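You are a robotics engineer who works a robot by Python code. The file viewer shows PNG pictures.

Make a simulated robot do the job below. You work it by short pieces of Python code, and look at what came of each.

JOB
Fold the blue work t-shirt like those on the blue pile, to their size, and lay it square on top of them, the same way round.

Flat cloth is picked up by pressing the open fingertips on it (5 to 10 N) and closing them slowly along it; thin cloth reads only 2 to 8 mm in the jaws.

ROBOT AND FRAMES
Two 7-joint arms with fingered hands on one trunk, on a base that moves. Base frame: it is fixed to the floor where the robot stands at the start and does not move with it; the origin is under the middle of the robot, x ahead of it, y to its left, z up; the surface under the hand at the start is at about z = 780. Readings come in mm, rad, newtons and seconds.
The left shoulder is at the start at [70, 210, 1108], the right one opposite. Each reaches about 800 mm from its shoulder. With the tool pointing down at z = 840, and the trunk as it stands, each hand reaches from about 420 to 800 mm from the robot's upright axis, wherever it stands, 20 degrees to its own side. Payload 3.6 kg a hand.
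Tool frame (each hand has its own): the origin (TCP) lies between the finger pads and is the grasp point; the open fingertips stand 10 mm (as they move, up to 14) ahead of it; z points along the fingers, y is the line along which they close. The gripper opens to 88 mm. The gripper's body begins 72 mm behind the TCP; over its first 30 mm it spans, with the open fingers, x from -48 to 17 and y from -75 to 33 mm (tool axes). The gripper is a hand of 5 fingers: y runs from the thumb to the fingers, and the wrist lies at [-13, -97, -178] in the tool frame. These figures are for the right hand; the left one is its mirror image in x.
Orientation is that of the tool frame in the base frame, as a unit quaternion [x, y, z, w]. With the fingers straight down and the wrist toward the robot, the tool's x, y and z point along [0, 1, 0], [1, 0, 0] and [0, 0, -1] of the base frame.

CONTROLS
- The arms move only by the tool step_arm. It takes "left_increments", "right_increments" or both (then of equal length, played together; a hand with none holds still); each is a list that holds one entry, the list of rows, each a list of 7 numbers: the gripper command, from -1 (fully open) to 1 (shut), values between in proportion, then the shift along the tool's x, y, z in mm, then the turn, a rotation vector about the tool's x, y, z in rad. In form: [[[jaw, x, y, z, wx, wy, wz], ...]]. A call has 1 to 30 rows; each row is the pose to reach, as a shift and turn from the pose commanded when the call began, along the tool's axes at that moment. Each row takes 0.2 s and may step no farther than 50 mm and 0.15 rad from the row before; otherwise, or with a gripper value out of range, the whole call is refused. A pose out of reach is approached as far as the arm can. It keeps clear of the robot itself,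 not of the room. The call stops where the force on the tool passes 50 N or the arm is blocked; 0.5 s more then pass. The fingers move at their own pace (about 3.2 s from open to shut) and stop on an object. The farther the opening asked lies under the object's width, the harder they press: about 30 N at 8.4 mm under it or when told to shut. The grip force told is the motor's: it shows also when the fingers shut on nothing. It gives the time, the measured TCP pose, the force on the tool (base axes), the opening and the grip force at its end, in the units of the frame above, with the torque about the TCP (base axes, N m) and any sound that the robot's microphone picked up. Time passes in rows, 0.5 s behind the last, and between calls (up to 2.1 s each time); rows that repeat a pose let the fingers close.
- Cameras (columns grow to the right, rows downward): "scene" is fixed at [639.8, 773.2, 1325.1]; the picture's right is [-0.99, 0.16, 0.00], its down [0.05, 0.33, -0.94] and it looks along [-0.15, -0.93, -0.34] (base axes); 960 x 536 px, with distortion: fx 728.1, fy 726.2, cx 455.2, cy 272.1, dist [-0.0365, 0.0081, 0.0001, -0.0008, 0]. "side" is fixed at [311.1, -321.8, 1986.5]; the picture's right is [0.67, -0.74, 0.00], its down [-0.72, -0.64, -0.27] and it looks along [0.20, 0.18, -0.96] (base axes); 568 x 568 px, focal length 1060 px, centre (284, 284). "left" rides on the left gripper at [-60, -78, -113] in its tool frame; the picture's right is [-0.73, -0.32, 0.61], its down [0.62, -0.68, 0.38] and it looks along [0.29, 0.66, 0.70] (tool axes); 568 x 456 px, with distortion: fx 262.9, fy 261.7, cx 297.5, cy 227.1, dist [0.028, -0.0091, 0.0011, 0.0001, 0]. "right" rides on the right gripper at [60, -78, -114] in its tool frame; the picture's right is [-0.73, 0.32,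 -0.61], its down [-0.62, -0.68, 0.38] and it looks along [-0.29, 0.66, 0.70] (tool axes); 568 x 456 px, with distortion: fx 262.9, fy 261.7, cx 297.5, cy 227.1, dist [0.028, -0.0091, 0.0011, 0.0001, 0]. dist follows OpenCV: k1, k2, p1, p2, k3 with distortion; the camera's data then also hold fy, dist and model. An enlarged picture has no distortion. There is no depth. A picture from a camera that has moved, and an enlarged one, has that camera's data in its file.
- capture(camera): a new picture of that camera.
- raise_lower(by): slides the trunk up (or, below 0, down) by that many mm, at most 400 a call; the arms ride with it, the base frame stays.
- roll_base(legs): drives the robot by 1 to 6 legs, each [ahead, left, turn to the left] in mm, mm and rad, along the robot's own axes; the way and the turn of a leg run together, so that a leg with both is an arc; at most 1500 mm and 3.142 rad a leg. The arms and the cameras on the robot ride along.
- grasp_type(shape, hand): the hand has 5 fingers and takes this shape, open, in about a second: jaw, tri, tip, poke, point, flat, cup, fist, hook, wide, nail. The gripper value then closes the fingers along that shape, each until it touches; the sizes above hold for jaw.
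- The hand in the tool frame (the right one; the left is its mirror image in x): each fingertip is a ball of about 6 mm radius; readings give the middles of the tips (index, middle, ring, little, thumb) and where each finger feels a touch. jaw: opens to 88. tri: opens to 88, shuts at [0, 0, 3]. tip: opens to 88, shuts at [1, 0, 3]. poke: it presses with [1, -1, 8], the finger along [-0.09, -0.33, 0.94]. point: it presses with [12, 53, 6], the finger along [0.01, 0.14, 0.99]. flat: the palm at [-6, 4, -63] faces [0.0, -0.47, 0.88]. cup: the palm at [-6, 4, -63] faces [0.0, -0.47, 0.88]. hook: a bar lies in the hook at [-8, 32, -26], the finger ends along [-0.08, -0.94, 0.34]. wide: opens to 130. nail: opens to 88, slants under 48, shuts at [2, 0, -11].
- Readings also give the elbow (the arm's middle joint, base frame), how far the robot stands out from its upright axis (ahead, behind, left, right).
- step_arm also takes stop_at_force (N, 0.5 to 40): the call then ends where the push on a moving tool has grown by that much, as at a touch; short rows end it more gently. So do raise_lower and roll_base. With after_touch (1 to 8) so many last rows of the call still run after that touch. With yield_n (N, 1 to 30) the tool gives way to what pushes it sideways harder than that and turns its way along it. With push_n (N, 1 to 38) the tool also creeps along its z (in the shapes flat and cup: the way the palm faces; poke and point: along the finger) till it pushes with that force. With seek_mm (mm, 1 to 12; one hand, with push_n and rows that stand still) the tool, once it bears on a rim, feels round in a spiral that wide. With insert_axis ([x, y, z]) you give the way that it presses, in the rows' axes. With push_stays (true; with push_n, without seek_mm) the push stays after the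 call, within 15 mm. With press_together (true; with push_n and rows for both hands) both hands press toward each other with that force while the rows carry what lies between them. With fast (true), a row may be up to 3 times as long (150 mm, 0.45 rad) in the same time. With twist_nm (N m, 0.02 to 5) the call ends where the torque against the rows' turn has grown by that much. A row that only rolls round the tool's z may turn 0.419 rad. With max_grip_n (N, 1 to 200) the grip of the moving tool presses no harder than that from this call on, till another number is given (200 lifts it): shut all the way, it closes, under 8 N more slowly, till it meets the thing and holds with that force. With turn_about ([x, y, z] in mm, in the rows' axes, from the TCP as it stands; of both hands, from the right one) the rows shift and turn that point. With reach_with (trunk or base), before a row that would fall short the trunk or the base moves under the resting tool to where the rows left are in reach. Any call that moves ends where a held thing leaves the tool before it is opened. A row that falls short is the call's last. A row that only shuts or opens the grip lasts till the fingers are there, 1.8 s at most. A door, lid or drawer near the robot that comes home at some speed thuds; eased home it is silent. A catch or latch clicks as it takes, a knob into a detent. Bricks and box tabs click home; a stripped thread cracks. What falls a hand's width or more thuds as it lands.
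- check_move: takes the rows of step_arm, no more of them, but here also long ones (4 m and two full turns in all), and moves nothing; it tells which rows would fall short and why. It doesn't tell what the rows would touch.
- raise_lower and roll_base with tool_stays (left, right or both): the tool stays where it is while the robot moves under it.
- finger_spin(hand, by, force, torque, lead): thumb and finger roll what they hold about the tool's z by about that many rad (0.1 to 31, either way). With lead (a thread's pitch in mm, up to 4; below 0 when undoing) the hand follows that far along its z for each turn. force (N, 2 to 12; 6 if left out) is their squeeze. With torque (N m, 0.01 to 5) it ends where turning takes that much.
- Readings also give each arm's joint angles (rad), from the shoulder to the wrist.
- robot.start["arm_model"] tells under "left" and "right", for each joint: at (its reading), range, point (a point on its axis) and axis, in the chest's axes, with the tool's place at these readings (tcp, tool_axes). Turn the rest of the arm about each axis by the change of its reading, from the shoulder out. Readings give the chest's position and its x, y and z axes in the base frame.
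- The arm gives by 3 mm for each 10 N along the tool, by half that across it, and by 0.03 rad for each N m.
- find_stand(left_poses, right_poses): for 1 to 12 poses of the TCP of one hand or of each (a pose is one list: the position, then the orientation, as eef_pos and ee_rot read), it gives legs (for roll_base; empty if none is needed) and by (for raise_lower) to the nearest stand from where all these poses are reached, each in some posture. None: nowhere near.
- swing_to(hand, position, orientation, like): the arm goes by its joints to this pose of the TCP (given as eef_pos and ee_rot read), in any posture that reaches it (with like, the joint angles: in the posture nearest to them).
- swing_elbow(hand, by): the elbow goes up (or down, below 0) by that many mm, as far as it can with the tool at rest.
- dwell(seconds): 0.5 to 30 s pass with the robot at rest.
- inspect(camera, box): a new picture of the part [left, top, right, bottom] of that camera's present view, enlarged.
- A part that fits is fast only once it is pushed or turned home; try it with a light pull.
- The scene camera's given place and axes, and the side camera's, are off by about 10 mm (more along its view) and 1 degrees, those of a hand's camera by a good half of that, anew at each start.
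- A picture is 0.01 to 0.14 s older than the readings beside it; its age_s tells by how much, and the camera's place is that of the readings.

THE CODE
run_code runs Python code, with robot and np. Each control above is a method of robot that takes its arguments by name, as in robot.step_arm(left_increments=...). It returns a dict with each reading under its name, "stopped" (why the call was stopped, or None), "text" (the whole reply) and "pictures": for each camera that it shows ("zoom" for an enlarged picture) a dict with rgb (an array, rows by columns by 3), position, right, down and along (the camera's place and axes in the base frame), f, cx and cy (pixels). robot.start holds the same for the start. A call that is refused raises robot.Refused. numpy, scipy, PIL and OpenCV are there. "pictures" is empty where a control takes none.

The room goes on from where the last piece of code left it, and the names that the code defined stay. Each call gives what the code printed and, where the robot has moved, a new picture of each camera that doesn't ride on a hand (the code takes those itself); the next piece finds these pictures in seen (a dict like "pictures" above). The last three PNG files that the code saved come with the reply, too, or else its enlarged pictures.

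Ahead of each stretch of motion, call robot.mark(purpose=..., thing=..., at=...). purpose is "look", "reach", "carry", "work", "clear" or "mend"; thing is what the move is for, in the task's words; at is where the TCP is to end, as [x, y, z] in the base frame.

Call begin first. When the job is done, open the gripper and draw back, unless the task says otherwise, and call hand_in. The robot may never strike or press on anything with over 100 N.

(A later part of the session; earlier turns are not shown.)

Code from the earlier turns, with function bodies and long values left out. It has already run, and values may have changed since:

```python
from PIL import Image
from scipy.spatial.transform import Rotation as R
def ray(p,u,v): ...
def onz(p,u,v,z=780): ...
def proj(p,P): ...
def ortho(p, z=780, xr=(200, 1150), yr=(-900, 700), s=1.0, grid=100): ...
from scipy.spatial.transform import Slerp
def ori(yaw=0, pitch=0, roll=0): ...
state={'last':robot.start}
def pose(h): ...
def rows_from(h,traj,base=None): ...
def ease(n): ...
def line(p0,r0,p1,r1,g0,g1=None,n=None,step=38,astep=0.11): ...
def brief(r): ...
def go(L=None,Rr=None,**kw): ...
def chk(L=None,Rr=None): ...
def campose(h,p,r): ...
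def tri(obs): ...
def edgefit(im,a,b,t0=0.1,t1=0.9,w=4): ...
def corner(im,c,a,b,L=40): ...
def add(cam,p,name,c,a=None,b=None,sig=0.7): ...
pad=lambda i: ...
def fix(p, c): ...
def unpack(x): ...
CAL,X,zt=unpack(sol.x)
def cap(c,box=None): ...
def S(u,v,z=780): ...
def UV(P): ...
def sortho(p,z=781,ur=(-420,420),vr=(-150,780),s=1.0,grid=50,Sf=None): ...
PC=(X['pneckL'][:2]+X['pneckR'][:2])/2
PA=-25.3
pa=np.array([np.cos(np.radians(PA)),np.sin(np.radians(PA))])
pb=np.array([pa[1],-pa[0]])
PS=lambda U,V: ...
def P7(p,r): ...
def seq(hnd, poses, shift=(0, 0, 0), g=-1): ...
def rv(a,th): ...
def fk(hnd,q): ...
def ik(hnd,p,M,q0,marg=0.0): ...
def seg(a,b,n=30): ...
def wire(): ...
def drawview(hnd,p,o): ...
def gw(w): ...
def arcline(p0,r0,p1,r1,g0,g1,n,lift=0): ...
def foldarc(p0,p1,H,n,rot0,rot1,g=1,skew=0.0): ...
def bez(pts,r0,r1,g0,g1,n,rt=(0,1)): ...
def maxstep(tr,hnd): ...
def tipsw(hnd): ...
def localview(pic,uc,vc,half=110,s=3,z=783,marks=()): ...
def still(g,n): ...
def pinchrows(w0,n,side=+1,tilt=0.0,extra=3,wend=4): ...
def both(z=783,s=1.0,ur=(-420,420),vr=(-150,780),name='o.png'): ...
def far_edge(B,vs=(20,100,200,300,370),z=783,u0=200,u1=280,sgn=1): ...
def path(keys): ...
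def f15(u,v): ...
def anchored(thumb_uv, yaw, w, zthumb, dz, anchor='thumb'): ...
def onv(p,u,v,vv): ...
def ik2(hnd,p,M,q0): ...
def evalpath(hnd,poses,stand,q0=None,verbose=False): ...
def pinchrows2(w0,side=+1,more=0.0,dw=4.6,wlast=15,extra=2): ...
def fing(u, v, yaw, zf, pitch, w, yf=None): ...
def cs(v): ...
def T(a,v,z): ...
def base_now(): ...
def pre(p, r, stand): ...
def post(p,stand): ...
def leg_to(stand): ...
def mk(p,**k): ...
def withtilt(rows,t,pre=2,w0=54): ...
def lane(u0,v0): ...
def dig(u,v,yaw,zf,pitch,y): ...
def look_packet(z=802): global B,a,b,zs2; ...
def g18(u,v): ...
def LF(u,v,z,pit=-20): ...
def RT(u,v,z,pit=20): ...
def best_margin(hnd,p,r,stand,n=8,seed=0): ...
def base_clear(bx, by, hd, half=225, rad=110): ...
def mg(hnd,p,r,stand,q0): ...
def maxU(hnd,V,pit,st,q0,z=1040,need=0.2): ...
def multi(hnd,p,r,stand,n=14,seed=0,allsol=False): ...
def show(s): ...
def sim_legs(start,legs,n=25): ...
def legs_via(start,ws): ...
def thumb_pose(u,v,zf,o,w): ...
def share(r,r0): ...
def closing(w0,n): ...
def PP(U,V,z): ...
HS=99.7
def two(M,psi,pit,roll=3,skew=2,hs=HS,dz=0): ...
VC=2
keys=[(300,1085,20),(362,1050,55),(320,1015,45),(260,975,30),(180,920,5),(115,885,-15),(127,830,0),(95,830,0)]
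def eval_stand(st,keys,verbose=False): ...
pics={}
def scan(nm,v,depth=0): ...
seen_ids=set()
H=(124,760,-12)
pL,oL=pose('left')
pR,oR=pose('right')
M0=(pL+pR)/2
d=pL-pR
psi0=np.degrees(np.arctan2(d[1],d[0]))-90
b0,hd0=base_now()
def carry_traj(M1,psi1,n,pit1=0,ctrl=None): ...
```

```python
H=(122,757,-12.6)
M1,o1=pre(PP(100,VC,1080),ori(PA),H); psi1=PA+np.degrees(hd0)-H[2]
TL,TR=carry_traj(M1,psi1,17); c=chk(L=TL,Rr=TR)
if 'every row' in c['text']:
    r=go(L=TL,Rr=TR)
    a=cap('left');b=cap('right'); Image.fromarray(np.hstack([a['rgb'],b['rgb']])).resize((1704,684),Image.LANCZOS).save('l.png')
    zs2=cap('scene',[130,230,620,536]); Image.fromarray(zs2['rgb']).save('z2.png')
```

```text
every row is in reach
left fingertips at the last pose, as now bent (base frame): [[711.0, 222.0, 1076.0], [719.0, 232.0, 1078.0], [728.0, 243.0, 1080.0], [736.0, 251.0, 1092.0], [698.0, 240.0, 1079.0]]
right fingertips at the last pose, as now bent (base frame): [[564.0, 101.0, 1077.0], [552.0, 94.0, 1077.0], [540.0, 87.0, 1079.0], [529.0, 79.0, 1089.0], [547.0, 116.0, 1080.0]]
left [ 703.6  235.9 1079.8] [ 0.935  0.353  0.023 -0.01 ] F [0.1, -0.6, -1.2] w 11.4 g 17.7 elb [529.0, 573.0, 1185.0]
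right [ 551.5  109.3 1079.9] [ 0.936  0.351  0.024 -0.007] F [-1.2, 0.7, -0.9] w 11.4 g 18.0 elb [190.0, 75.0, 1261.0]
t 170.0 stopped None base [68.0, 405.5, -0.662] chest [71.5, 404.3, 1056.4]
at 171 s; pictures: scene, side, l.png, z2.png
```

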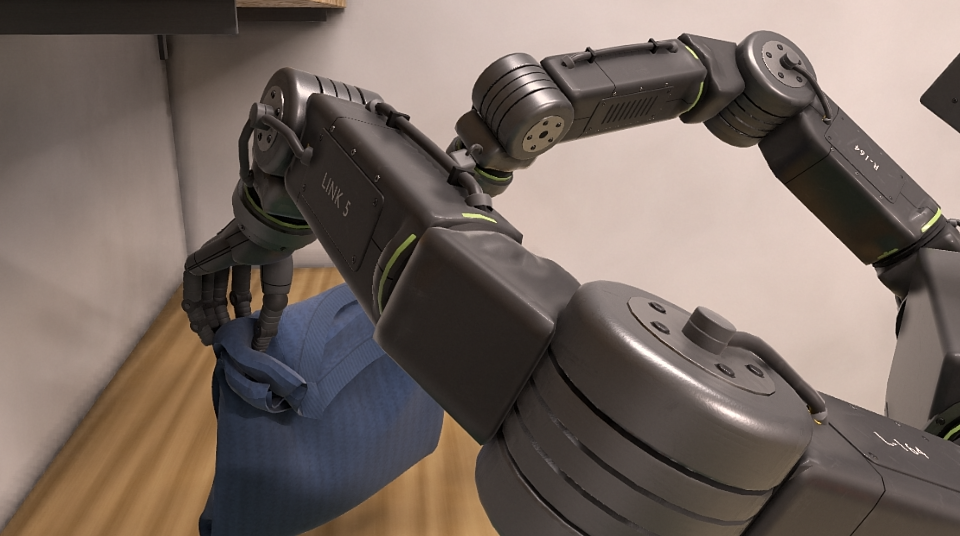

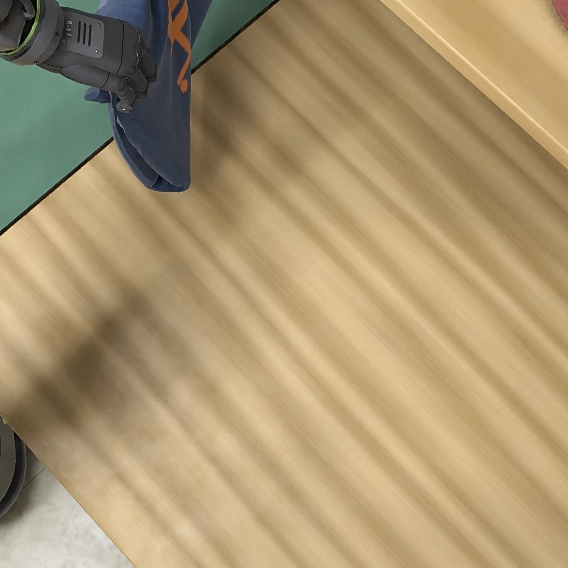

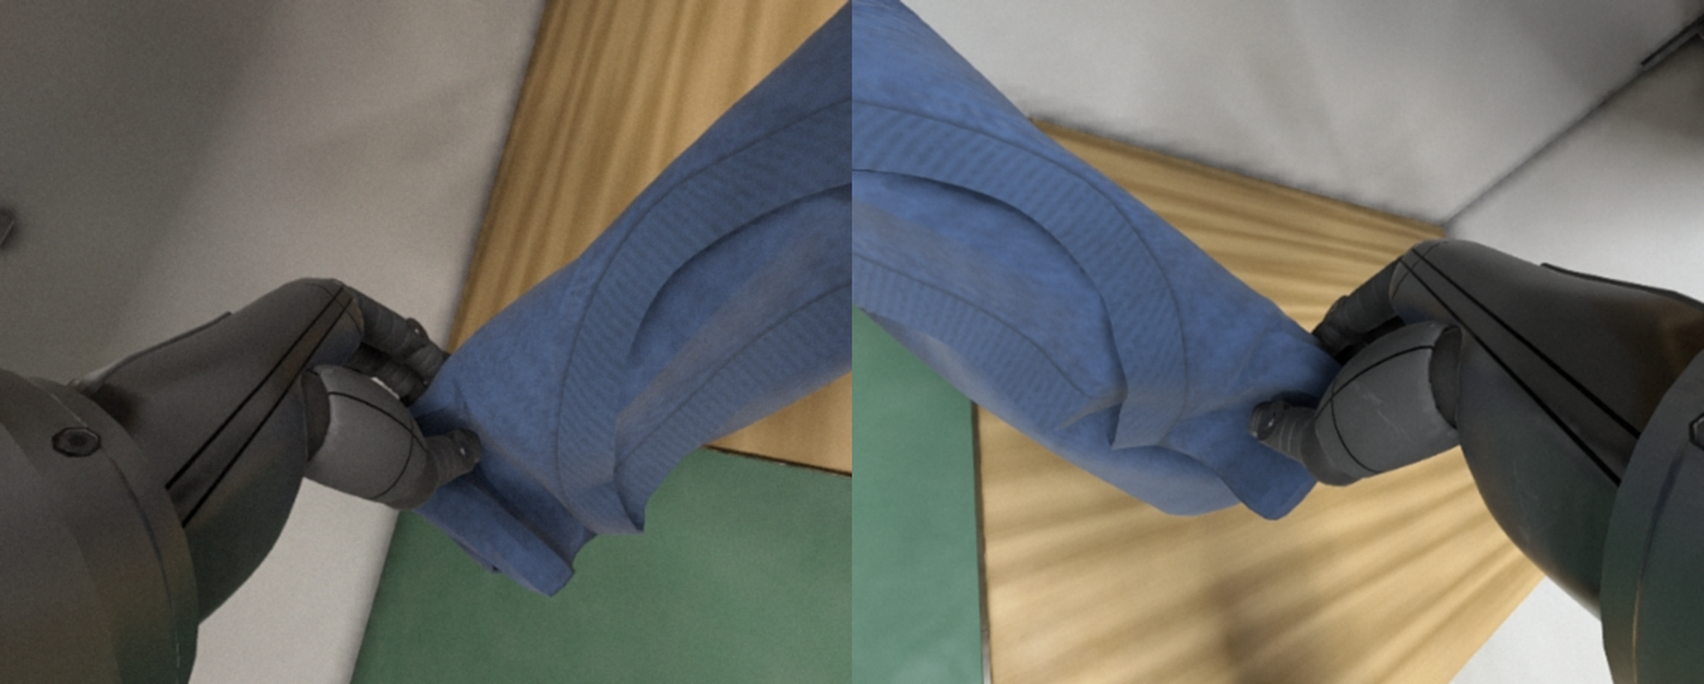

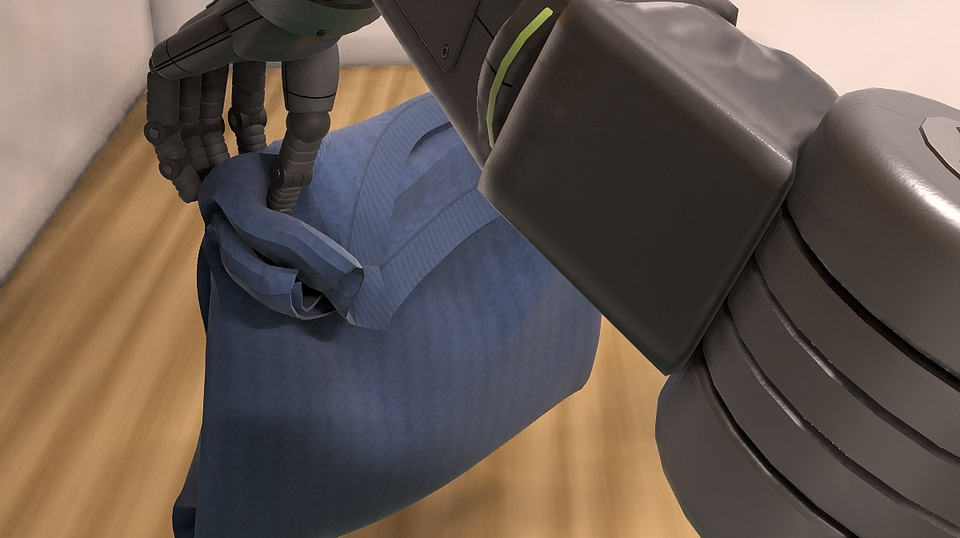

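```python
A=cap('scene'); zB=cap('side',[60,0,260,200]); Image.fromarray(zB['rgb']).save('z.png'); B=cap('side')
pL,oL=pose('left'); pR,oR=pose('right'); M0=(pL+pR)/2; d=pL-pR; psi0=np.degrees(np.arctan2(d[1],d[0]))-90
Zi=R.from_euler('z',-psi0,degrees=True)
def relh(X): return Zi.apply(np.array(X)-M0).round(1)
for px in [(160,191),(175,191),(189,188)]:
    X,e=tri([(zs2,584,389),(B,*px)]); print(px,relh(X),X[2].round(),e)
# bottom edge in the scene picture, put on upright planes ahead of the hands' line
ax=Zi.inv().apply([1,0,0])
def onplane(p,u,v,off):
    rr=ray(p,u,v); o=np.array(p['position']); return o+rr*((M0+off*ax-o)@ax)/(rr@ax)
for px in [(584,389),(500,452),(430,497),(350,537),(178,530),(176,505)]:
    print(px,[relh(onplane(zs2,*px,off)).tolist() for off in (0,15,30)])
for px in [(1180,515),(1100,480),(1020,440)]:
    print('b',px,[relh(onz(b,(px[0]-852)/1.5,px[1]/1.5,z)).tolist() for z in (850,900)])
for px in [(850,370),(760,415),(710,445)]:
    print('a',px,[relh(onz(a,px[0]/1.5,px[1]/1.5,z)).tolist() for z in (850,900)])
```

```text
(160, 191) [  16.9 -134.1 -225.5] 854.0 [array([-6.3, -0.9]), array([-3. ,  2.1])]
(175, 191) [  28.  -136.1 -230.1] 850.0 [array([-16.4,  -2.6]), array([-8. ,  5.6])]
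(189, 188) [  37.6 -135.7 -232.5] 847.0 [array([-27.2,  -4.6]), array([-13.4,   9.3])]
(584, 389) [[-0.0, -121.5, -212.5], [15.0, -138.1, -227.3], [30.0, -154.7, -242.2]]
(500, 452) [[0.0, -46.2, -219.3], [15.0, -60.4, -234.4], [30.0, -74.6, -249.4]]
(430, 497) [[-0.0, 9.3, -219.3], [15.0, -3.1, -234.4], [30.0, -15.5, -249.5]]
(350, 537) [[-0.0, 65.5, -212.1], [15.0, 54.9, -227.0], [30.0, 44.3, -241.9]]
(178, 530) [[0.0, 160.5, -149.0], [15.0, 152.9, -161.8], [30.0, 145.4, -174.6]]
(176, 505) [[-0.0, 159.9, -135.2], [15.0, 152.3, -147.6], [30.0, 144.7, -160.0]]
b (1180, 515) [[12.8, -146.1, -229.8], [0.0, -132.5, -179.8]]
b (1100, 480) [[4.0, -78.1, -229.8], [-7.5, -74.5, -179.8]]
b (1020, 440) [[-0.8, -16.7, -229.8], [-11.6, -22.0, -179.8]]
a (850, 370) [[0.0, -56.7, -229.8], [-10.7, -45.0, -179.8]]
a (760, 415) [[2.7, 0.2, -229.8], [-8.4, 3.8, -179.8]]
a (710, 445) [[1.6, 38.5, -229.8], [-9.4, 36.7, -179.8]]
at 171 s; pictures: z.png
```

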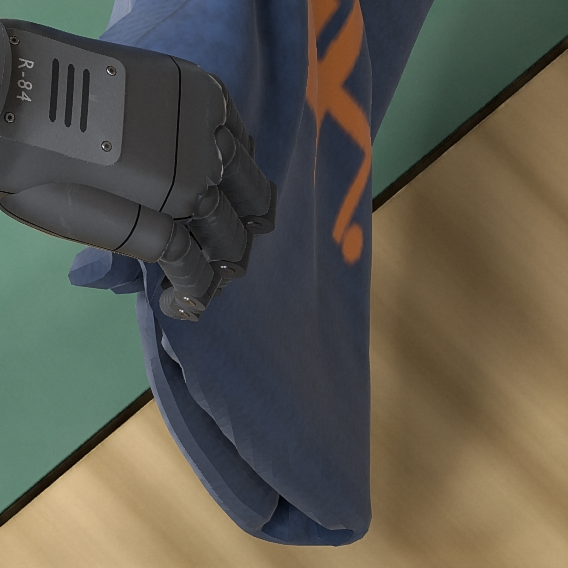

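```python
b0,hd0=base_now(); st0=(b0[0],b0[1],np.degrees(hd0))
Hc=(119,756,-12.6)
lg=legs_via(st0,[Hc]); ps=sim_legs(st0,lg); cl=np.array([base_clear(*p) for p in ps]); print(np.round(lg,3),cl.min(0),cl[::4,1].round(),base_clear(*st0))
if cl.min()>22:
    r=robot.roll_base(legs=lg); state['last']=r; brief(r)
    a=cap('left');b=cap('right'); Image.fromarray(np.hstack([a['rgb'],b['rgb']])).resize((1704,684),Image.LANCZOS).save('l.png')
```

```text
[[-104.321  341.514    0.442]] [50.97967748  4.88989006] [24. 13.  6.  5.  8. 16. 29.] (np.float64(47.486104012552175), np.float64(27.128770716153497))
at 171 s; pictures: none, as the robot has not moved
```

```python
best=[]
for wx in range(50,110,10):
  for wy in range(430,640,30):
    for wh in (-24,-20,-16,-12.6):
        lg=legs_via(st0,[(wx,wy,wh),Hc]); cl=min(min(base_clear(*p)) for p in sim_legs(st0,lg,10))
        best.append((round(cl),wx,wy,wh,round(sum(np.hypot(l[0],l[1]) for l in lg))))
best.sort(key=lambda t:(-min(t[0],27),t[4])); print(best[:6])
lg=legs_via(st0,[best[0][1:4],Hc]); print(np.round(lg,3))
if best[0][0]>=24:
    r=robot.roll_base(legs=lg); state['last']=r; brief(r)
    a=cap('left');b=cap('right'); Image.fromarray(np.hstack([a['rgb'],b['rgb']])).resize((1704,684),Image.LANCZOS).save('l.png')
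    Image.fromarray(np.hstack([sortho(p_,z=808,ur=(-100,200),vr=(-200,200),s=2,grid=20,Sf=PS) for p_ in (a,b)])).save('o.png')
```

```text
[(27, 70, 430, -16, 354), (28, 70, 430, -20, 355), (28, 70, 460, -20, 355), (28, 70, 460, -16, 355), (28, 70, 460, -12.6, 355), (27, 80, 460, -16, 355)]
[[-9.3840e+00  2.2883e+01  3.8300e-01]
 [-3.3045e+01  3.2805e+02  5.9000e-02]]
left [ 763.6  873.3 1080. ] [ 0.835  0.55   0.02  -0.014] F [-0.5, -1.0, -0.3] w 11.7 g 18.2 elb [462.0, 1102.0, 1185.0]
right [ 680.3  693.8 1080.4] [ 0.837  0.547  0.021 -0.011] F [-1.2, 0.4, -0.2] w 11.2 g 18.2 elb [368.9, 507.0, 1261.0]
t 174.5 stopped None base [116.6, 756.1, -0.216] chest [120.4, 754.7, 1056.4]
at 175 s; pictures: scene, side, l.png, o.png
```

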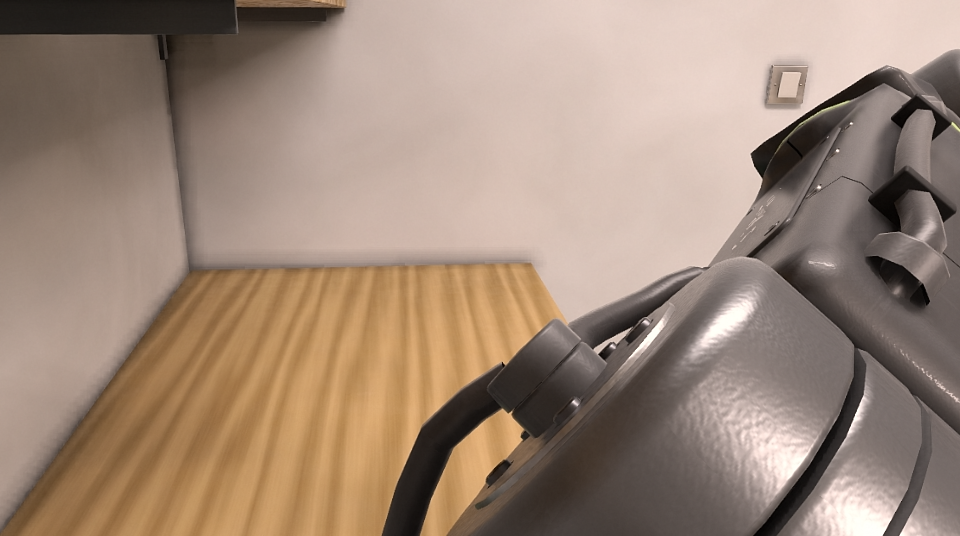

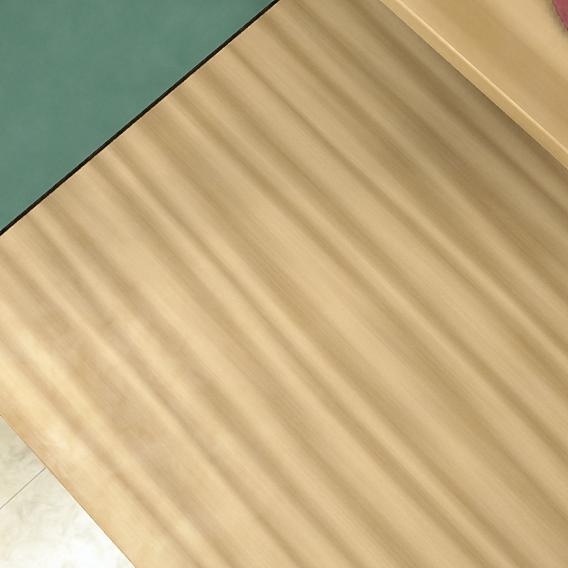

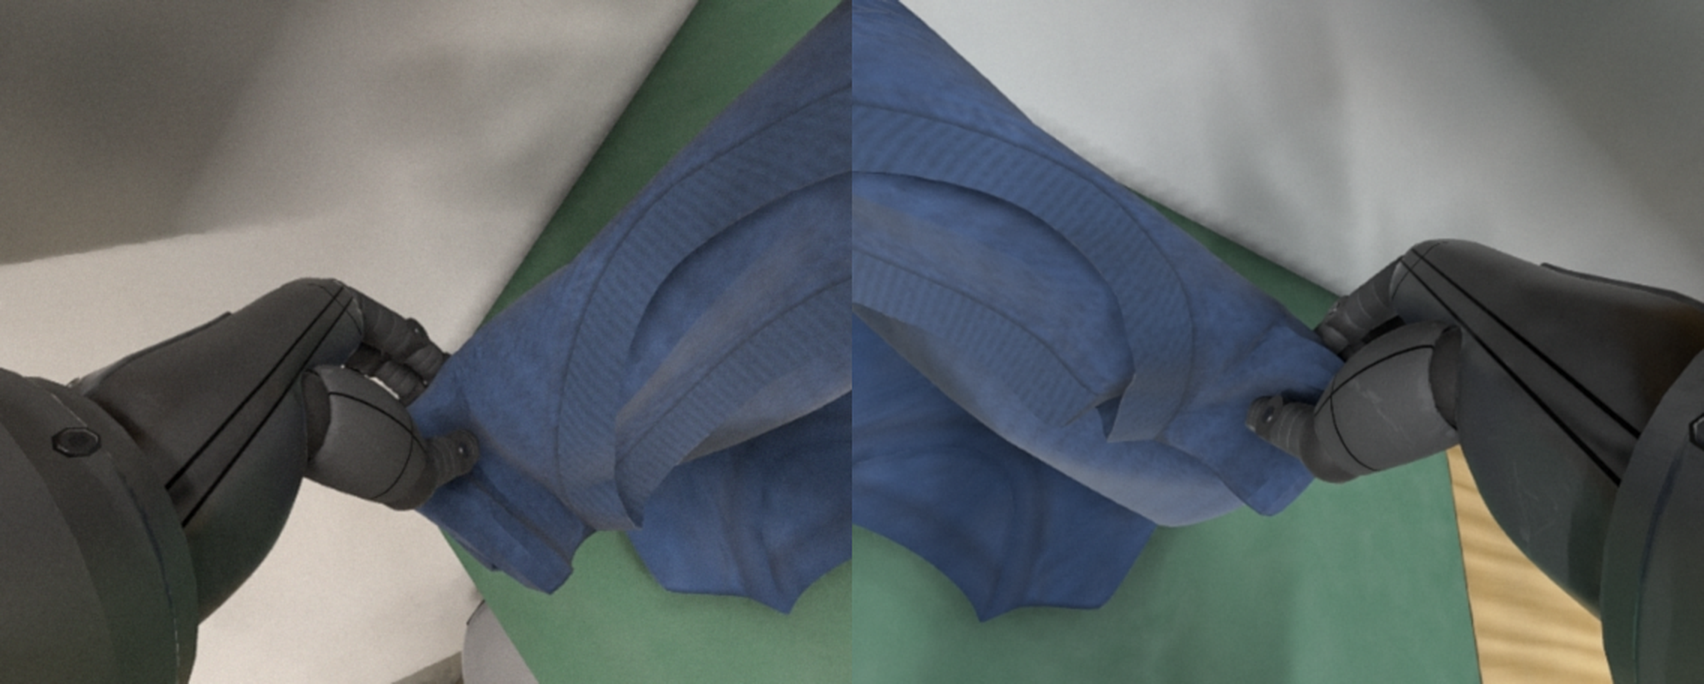

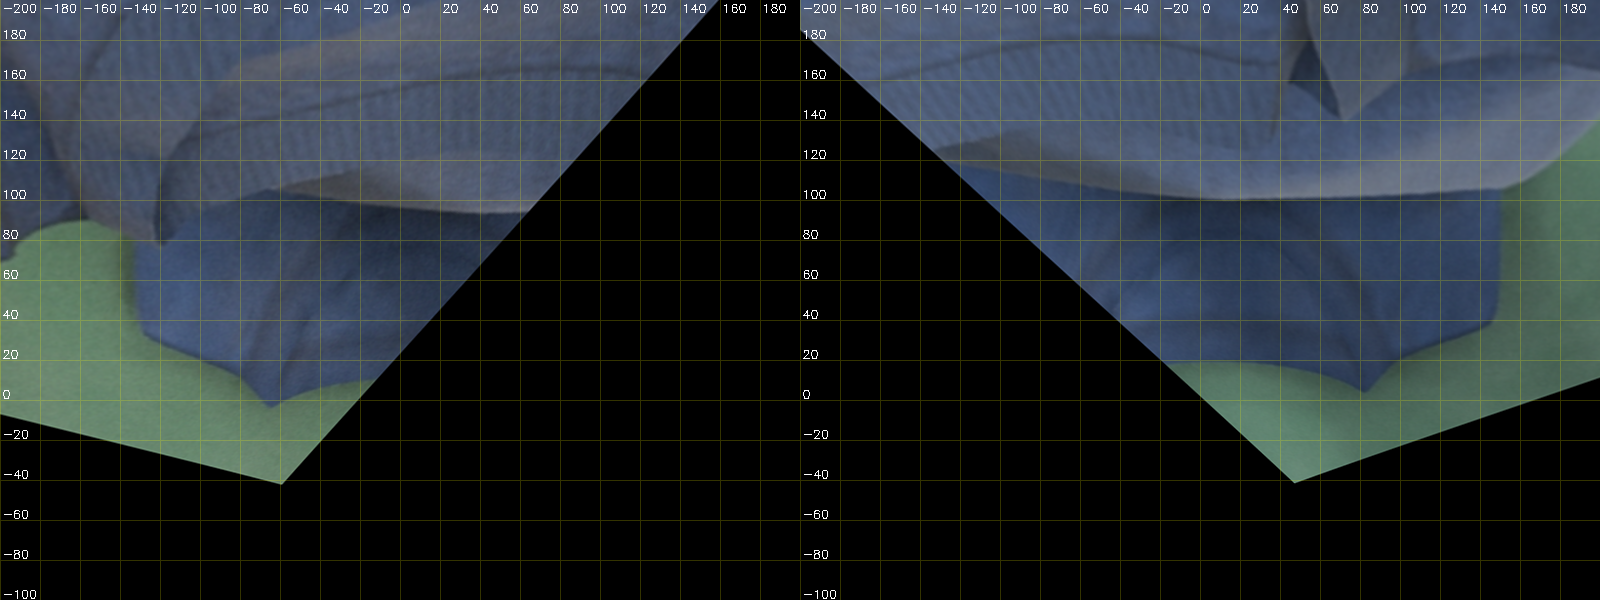

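```python
def PUV(P): d=np.array(P)[:2]-PC; return np.array([d@pa,d@pb])
def sync():
    global pL,oL,pR,oR,M0,psi0
    pL,oL=pose('left'); pR,oR=pose('right'); M0=(pL+pR)/2; d=pL-pR; psi0=np.degrees(np.arctan2(d[1],d[0]))-90
    print('M',PUV(M0).round(1),M0[2].round(1),'psi',round(psi0,2),'sep',round(np.linalg.norm(d),1))
def seq(rows,g=1.0,**kw):
    # rows of (U,V,z,pitch)
    T=[two(PP(U,V,z),PA,pit,**kw) for U,V,z,pit in rows]
    return [(t[0][0],t[0][1],g) for t in T],[(t[1][0],t[1][1],g) for t in T]
def pview(z=810,ur=(-60,420),vr=(-200,200),s=1.9):
    global a,b
    a=cap('left');b=cap('right'); Image.fromarray(np.hstack([a['rgb'],b['rgb']])).resize((1704,684),Image.LANCZOS).save('l.png')
    Image.fromarray(np.hstack([sortho(p_,z=z,ur=ur,vr=vr,s=s,grid=20,Sf=PS) for p_ in (a,b)])).save('o.png')
a0,b0_=a,b
sync(); VC=7.5; U0,V0=PUV(M0)
rows=[(U0+(296-U0)*t,V0+(VC-V0)*t,1080-8*t,28*t) for t in ease(12)]
TL,TR=seq(rows); c=chk(L=TL,Rr=TR)
rows2=rows[3::4]+[(320,VC,1062,42),(345,VC,1045,52)]
c2=chk(*seq(rows2))
```

```text
M [95.8  5.9] 1080.2 psi -24.89 sep 197.9
every row is in reach
left fingertips at the last pose, as now bent (base frame): [[956.0, 776.0, 1076.0], [961.0, 790.0, 1076.0], [963.0, 803.0, 1076.0], [961.0, 816.0, 1086.0], [941.0, 790.0, 1068.0]]
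right fingertips at the last pose, as now bent (base frame): [[875.0, 603.0, 1076.0], [866.0, 593.0, 1075.0], [856.0, 582.0, 1076.0], [849.0, 571.0, 1084.0], [858.0, 614.0, 1069.0]]
every row is in reach
left fingertips at the last pose, as now bent (base frame): [[998.0, 756.0, 1054.0], [1003.0, 770.0, 1053.0], [1005.0, 783.0, 1052.0], [1000.0, 798.0, 1058.0], [987.0, 768.0, 1039.0]]
right fingertips at the last pose, as now bent (base frame): [[917.0, 583.0, 1055.0], [908.0, 574.0, 1053.0], [899.0, 562.0, 1051.0], [889.0, 552.0, 1058.0], [904.0, 593.0, 1040.0]]
at 175 s; pictures: scene, side
```

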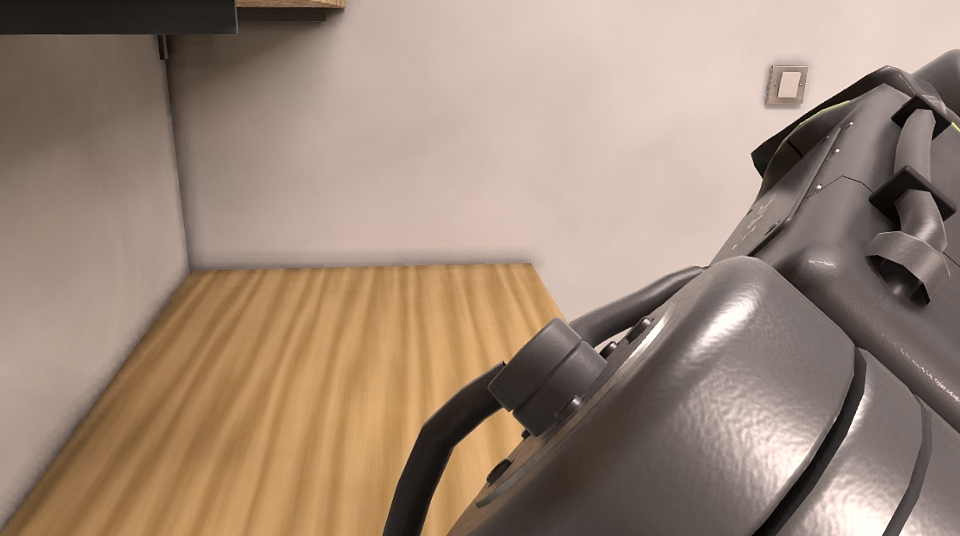

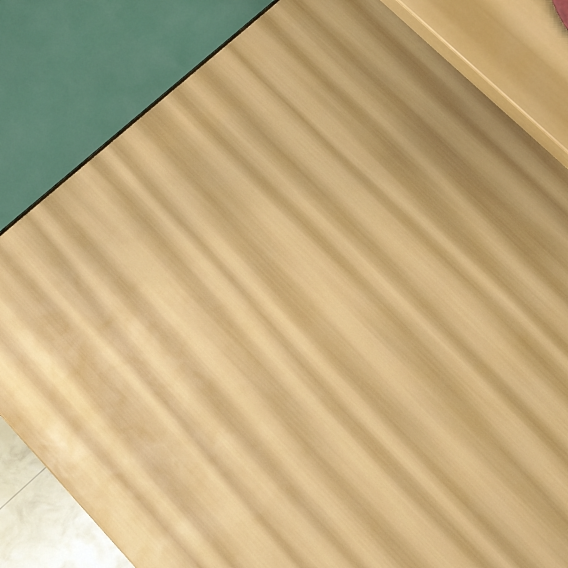

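```python
r=go(L=TL,Rr=TR); sync(); pview(z=812,ur=(120,420),s=2)
```

```text
left [ 945.6  786.2 1071.7] [0.808 0.538 0.147 0.19 ] F [0.2, -0.9, -0.8] w 11.7 g 18.1 elb [526.0, 978.0, 1138.0]
right [ 859.7  605.8 1072. ] [0.807 0.539 0.145 0.192] F [-1.5, 1.6, -2.5] w 11.2 g 18.0 elb [434.0, 523.0, 1149.0]
t 178.4 stopped None base [116.6, 756.1, -0.216] chest [121.4, 753.3, 1056.6]
M [296.6   7.8] 1071.8 psi -25.46 sep 199.8
at 179 s; pictures: scene, side, l.png, o.png
```

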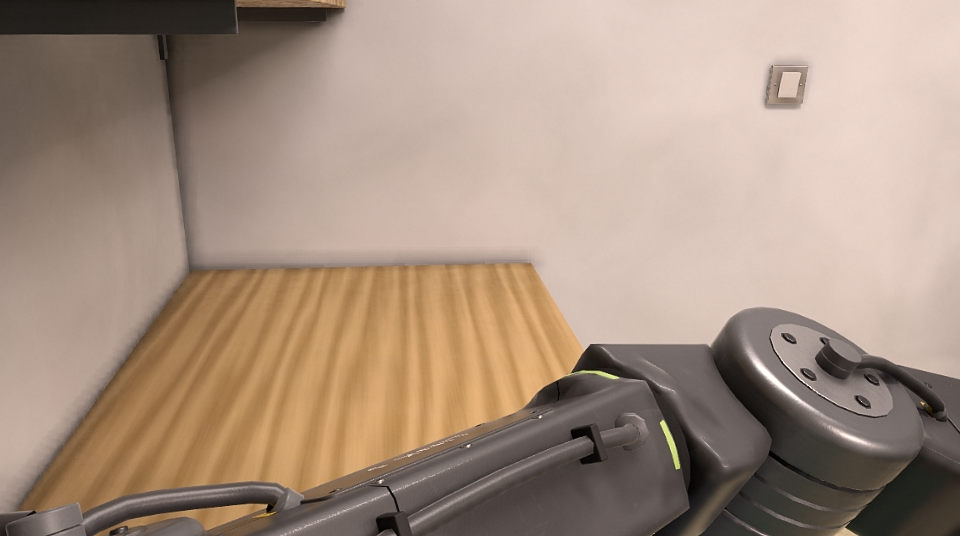

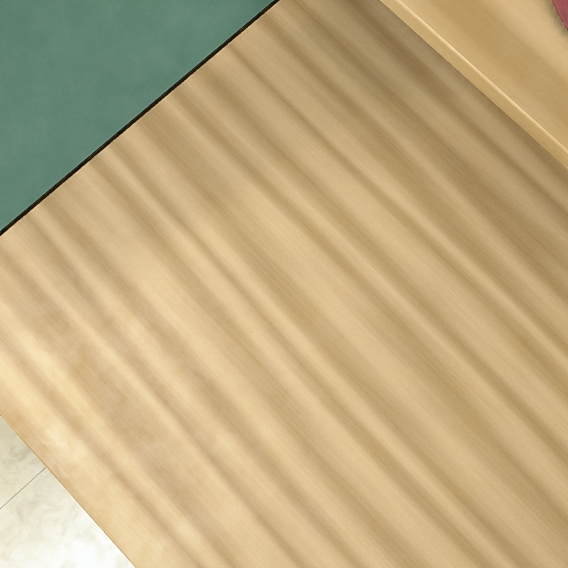

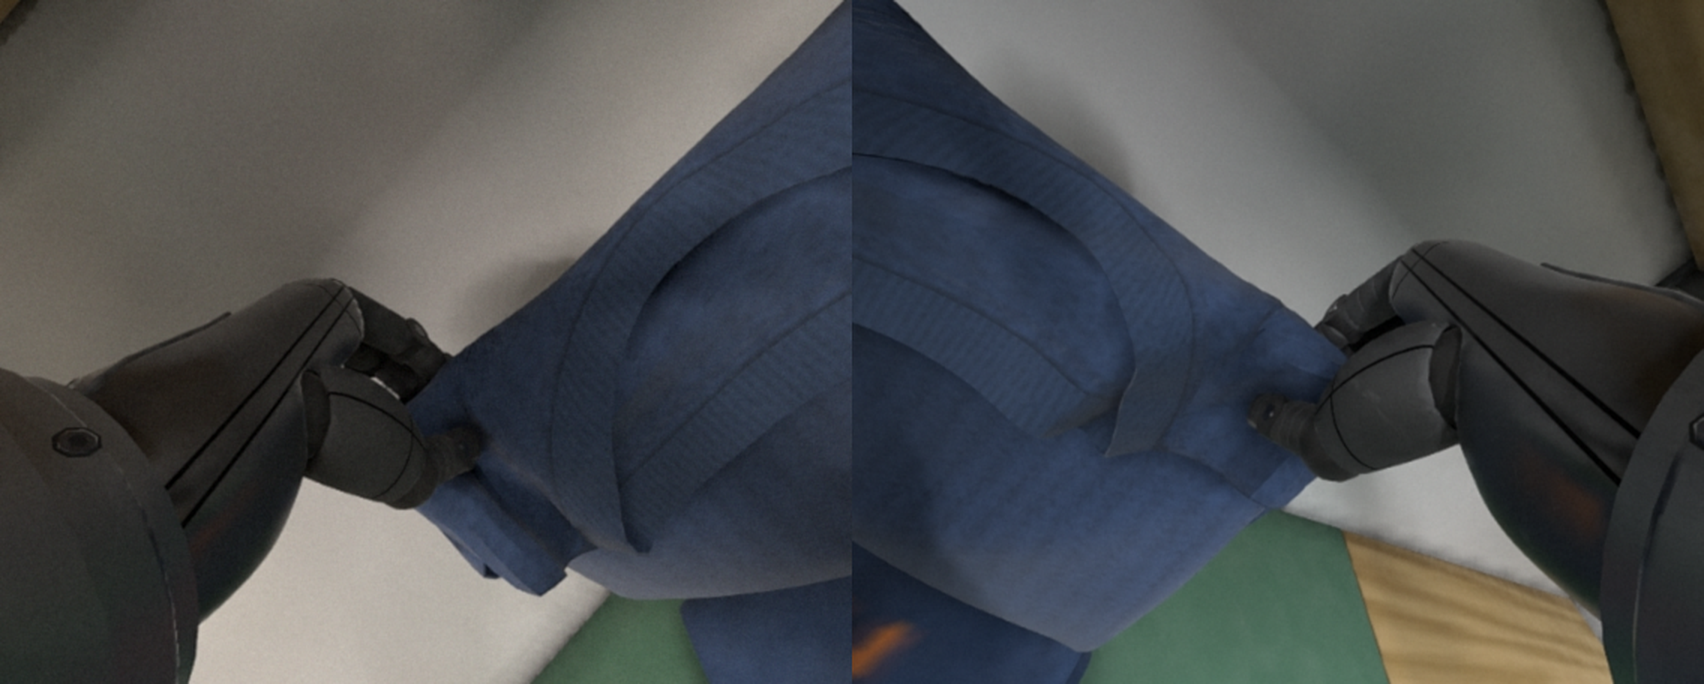

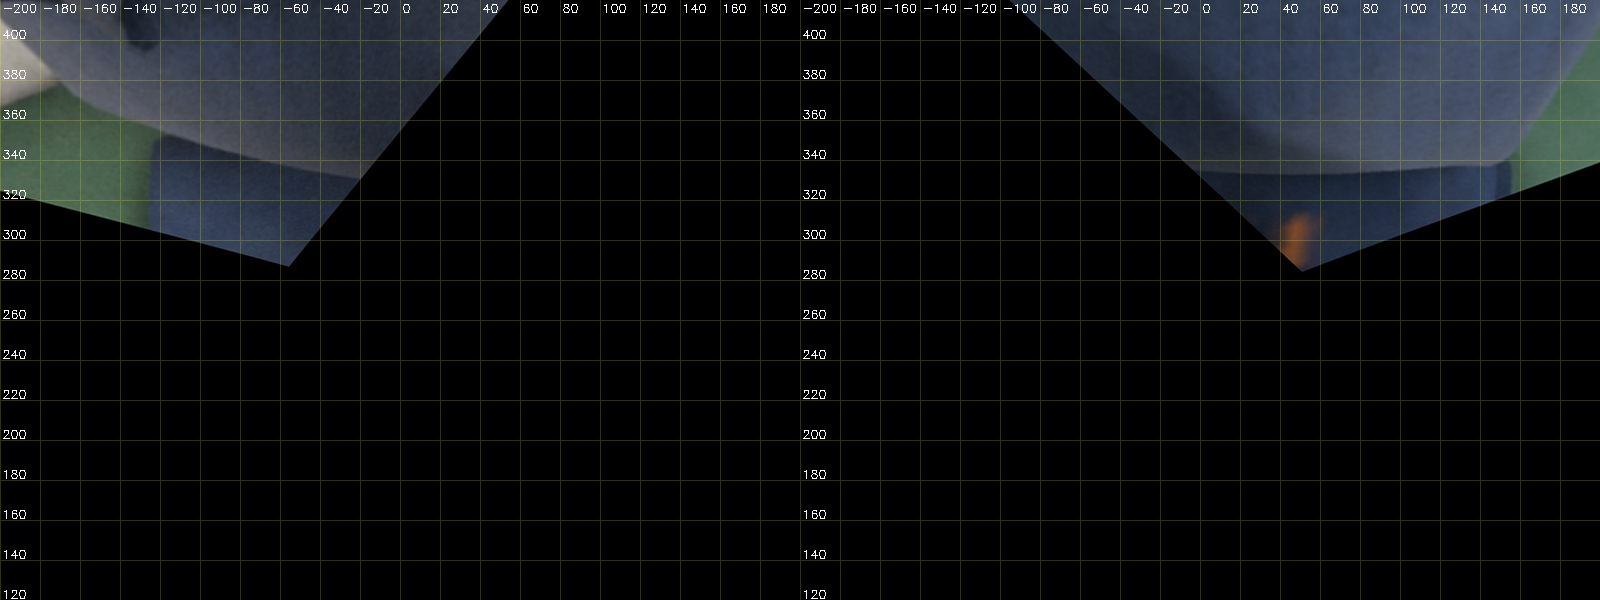

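```python
zl=cap('left',[290,260,568,456]); zr=cap('right',[0,260,300,456])
def bright(im,g=0.7): return (255*(np.clip(im/255*1.5,0,1))**g).astype(np.uint8)
Image.fromarray(bright(zl['rgb'])).resize((1136,int(1136*zl['rgb'].shape[0]/zl['rgb'].shape[1])),Image.LANCZOS).save('l.png')
Image.fromarray(bright(zr['rgb'])).resize((1136,int(1136*zr['rgb'].shape[0]/zr['rgb'].shape[1])),Image.LANCZOS).save('r.png')
print(zl['rgb'].shape,zr['rgb'].shape,PUV(a['position']),a['position'][2],PUV(b['position']),b['position'][2])
for px in [(850,578),(740,597),(640,600),(605,590),(567,570)]:
    print('a',px,[np.r_[PUV(onz(a,px[0]/1.5,px[1]/1.5,z)),z].round().tolist() for z in (845,865,885)])
for px in [(853,542),(950,590),(1040,635),(1090,652),(1180,587),(1265,515)]:
    print('b',px,[np.r_[PUV(onz(b,(px[0]-852)/1.5,px[1]/1.5,z)),z].round().tolist() for z in (845,865,885)])
```

```text
(453, 568, 3) (453, 568, 3) [172.68020484 -18.3071803 ] 1144.6757567023508 [177.22951706  63.16540164] 1136.8634876341443
a (850, 578) [[314.0, -21.0, 845.0], [304.0, -21.0, 865.0], [295.0, -21.0, 885.0]]
a (740, 597) [[325.0, -76.0, 845.0], [314.0, -72.0, 865.0], [304.0, -68.0, 885.0]]
a (640, 600) [[345.0, -136.0, 845.0], [334.0, -128.0, 865.0], [322.0, -120.0, 885.0]]
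a (605, 590) [[361.0, -159.0, 845.0], [349.0, -150.0, 865.0], [336.0, -140.0, 885.0]]
a (567, 570) [[389.0, -187.0, 845.0], [374.0, -176.0, 865.0], [360.0, -164.0, 885.0]]
b (853, 542) [[319.0, 4.0, 845.0], [309.0, 8.0, 865.0], [299.0, 12.0, 885.0]]
b (950, 590) [[319.0, 57.0, 845.0], [310.0, 58.0, 865.0], [300.0, 58.0, 885.0]]
b (1040, 635) [[320.0, 113.0, 845.0], [310.0, 109.0, 865.0], [300.0, 106.0, 885.0]]
b (1090, 652) [[323.0, 144.0, 845.0], [313.0, 139.0, 865.0], [303.0, 133.0, 885.0]]
b (1180, 587) [[386.0, 187.0, 845.0], [372.0, 179.0, 865.0], [357.0, 170.0, 885.0]]
b (1265, 515) [[502.0, 255.0, 845.0], [479.0, 242.0, 865.0], [457.0, 229.0, 885.0]]
at 179 s; pictures: l.png, r.png
```

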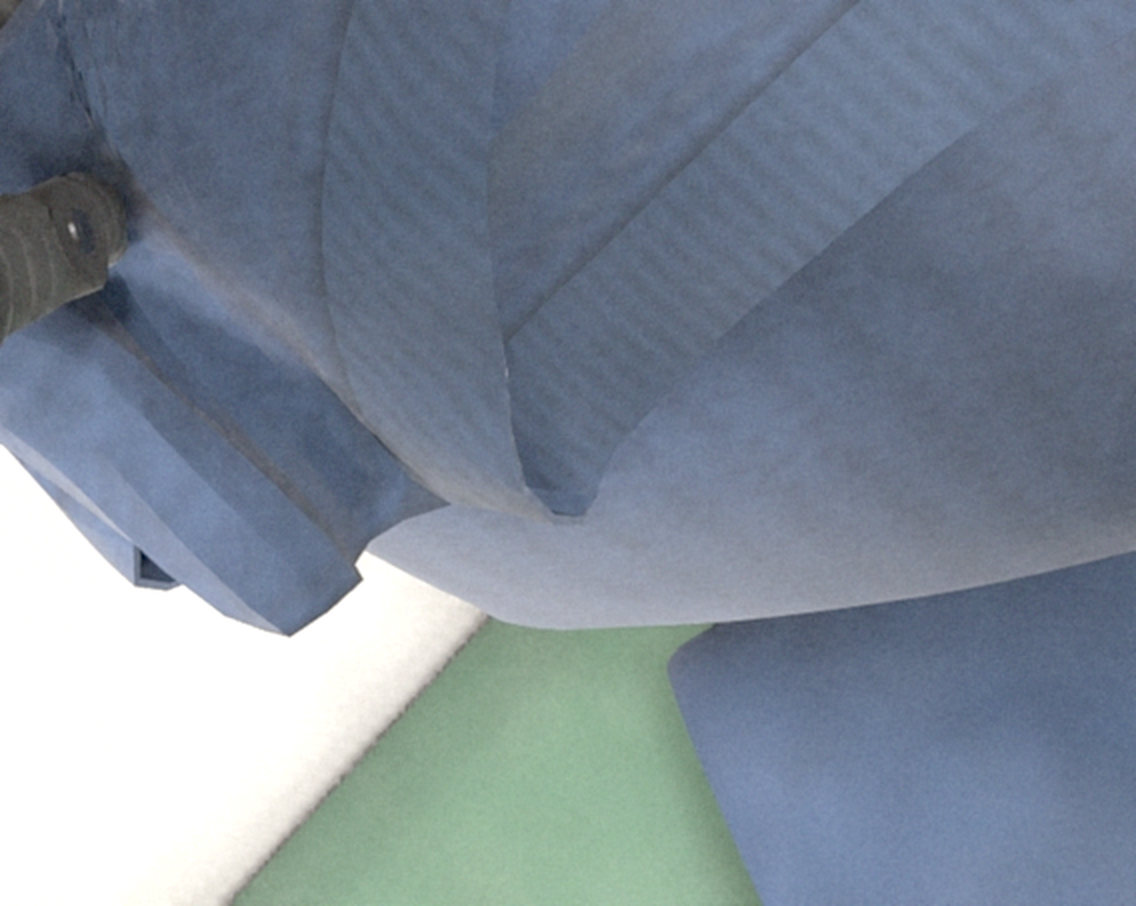

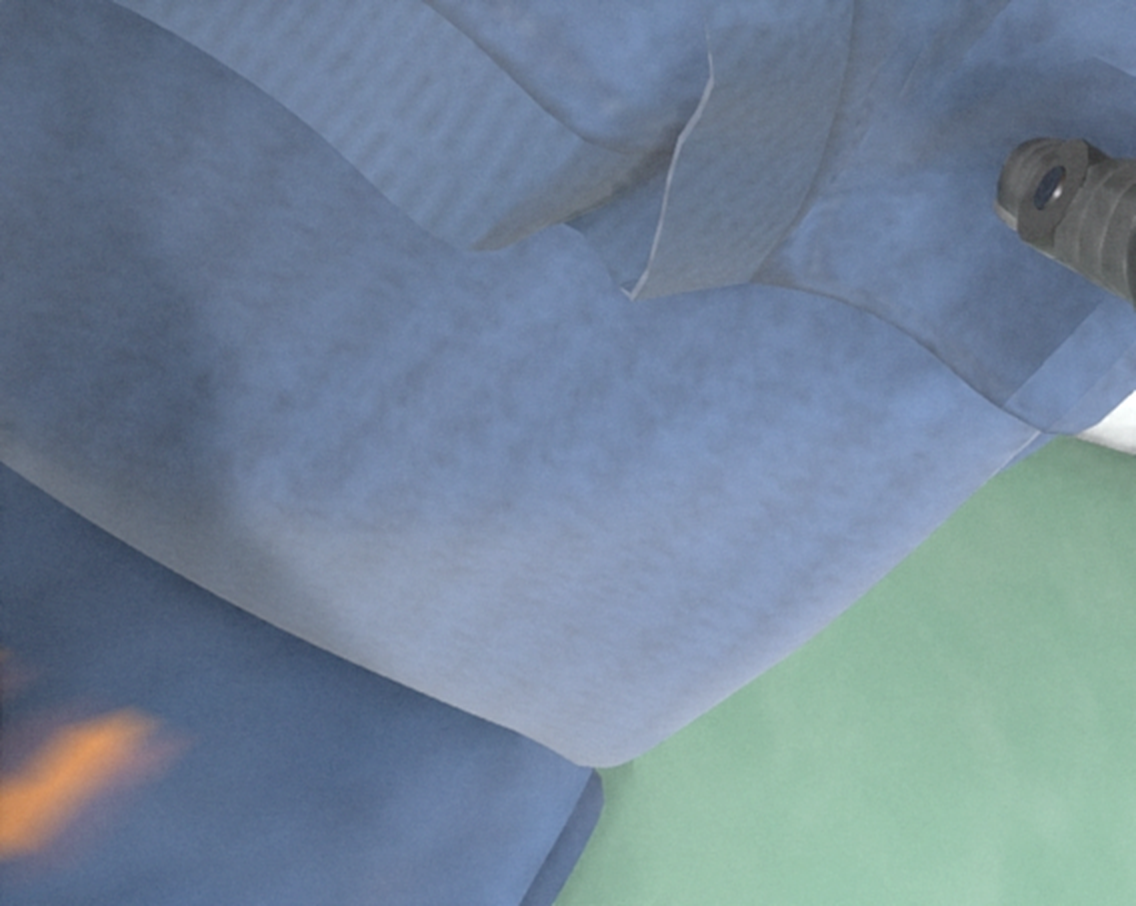

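```python
from scipy.interpolate import PchipInterpolator
PSI=PA-0.8
def seq(rows,g=1.0,**kw):
    T=[two(PP(U,V,z),PSI,pit,**kw) for U,V,z,pit in rows]
    return [(t[0][0],t[0][1],g) for t in T],[(t[1][0],t[1][1],g) for t in T]
def spl(keys):
    # keys: (row index,U,V,z,pitch)
    K=np.array(keys,float); f=PchipInterpolator(K[:,0],K[:,1:]); return [tuple(x) for x in f(np.arange(1,int(K[-1,0])+1))]
U0,V0=PUV(M0)
keys=[(0,U0,V0,M0[2],28),(4,324,16,1064,39),(7,327,17,1046,40),(10,302,16,1024,35),(16,232,12,962,18),(21,182,10,916,0),(25,155,9,888,-15)]
rows=spl(keys); TL,TR=seq(rows); print(maxstep(TL,'left'),maxstep(TR,'right'))
c=chk(L=TL,Rr=TR)
c2=chk(*seq(rows[3::3]+[(143,8,860,-30),(133,8,840,-15),(128,8,820,0),(98,8,820,0)]))
# how the collar hung at pitch 0
try:
    cG=fix(campose('left',np.array([703.6,235.9,1079.8]),R.from_quat([0.935,0.353,0.023,-0.01])),CAL['left'])
    MG=np.array([627.55,172.6,1079.85]); ZG=R.from_euler('z',50.2,degrees=True)
    for nm,pz,pl in [('neck',(388,328),(643,530)),('shoulder',(361,268),(555,595)),('hem',(296,316),(497,571))]:
        X,e=tri([(zs2,*pz),(cG,pl[0]/1.5,pl[1]/1.5)]); print(nm,ZG.apply(X-MG).round(),e)
except Exception as ex: print(ex)
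```

```text
(np.float64(16.6), 0.074) (np.float64(16.6), 0.073)
every row is in reach
left fingertips at the last pose, as now bent (base frame): [[828.0, 834.0, 881.0], [833.0, 848.0, 882.0], [836.0, 861.0, 885.0], [843.0, 870.0, 897.0], [813.0, 847.0, 888.0]]
right fingertips at the last pose, as now bent (base frame): [[746.0, 664.0, 880.0], [736.0, 654.0, 881.0], [728.0, 643.0, 885.0], [726.0, 629.0, 893.0], [729.0, 675.0, 889.0]]
every row is in reach
left fingertips at the last pose, as now bent (base frame): [[778.0, 858.0, 816.0], [783.0, 872.0, 817.0], [786.0, 885.0, 820.0], [789.0, 896.0, 831.0], [762.0, 872.0, 818.0]]
right fingertips at the last pose, as now bent (base frame): [[696.0, 689.0, 816.0], [687.0, 679.0, 816.0], [677.0, 668.0, 819.0], [674.0, 655.0, 828.0], [678.0, 700.0, 819.0]]
neck [-51.  72. -60.] [array([-1.1, -0.3]), array([1. , 0.4])]
shoulder [-62.  95. -15.] [array([-3.5, -1.3]), array([3.4, 1.7])]
hem [-46. 122. -32.] [array([-7.8, -4. ]), array([6. , 3.1])]
at 179 s; pictures: scene, side
```

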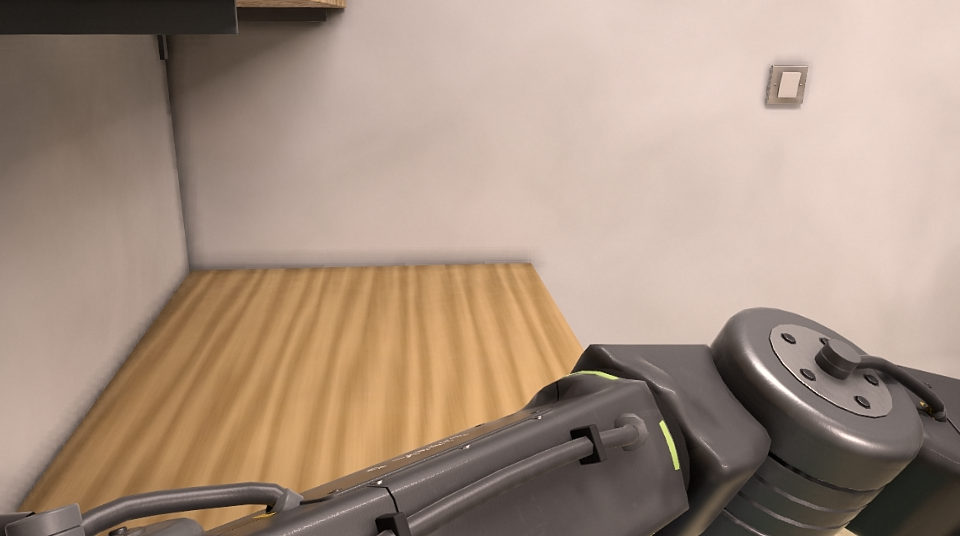

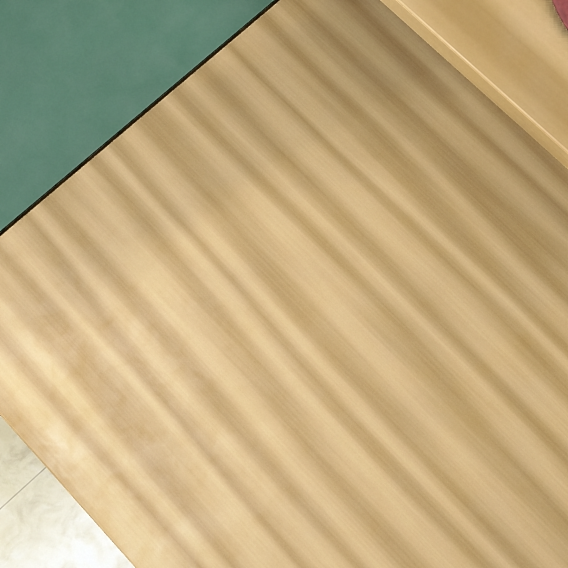

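```python
robot.mark(purpose='carry',thing='folded blue work t-shirt, laid square on the blue pile',at=[float(x) for x in two(PP(128,8,822),PSI,0)[0][0]])
r=go(L=TL[:14],Rr=TR[:14]); sync(); pview(z=815,ur=(120,420),s=2)
```

```text
left [906.8 797.3 982.7] [0.816 0.537 0.131 0.169] F [0.7, -0.8, -0.6] w 11.2 g 17.9 elb [517.0, 1037.0, 1121.0]
right [819.8 619.5 983.1] [0.816 0.537 0.134 0.168] F [-1.1, 1.4, -1.7] w 11.0 g 18.4 elb [439.0, 474.0, 1103.0]
t 182.5 stopped None base [116.6, 756.1, -0.216] chest [121.2, 753.4, 1056.1]
M [255.7  13.4] 982.9 psi -26.07 sep 197.9
at 183 s; pictures: scene, side, l.png, o.png
```

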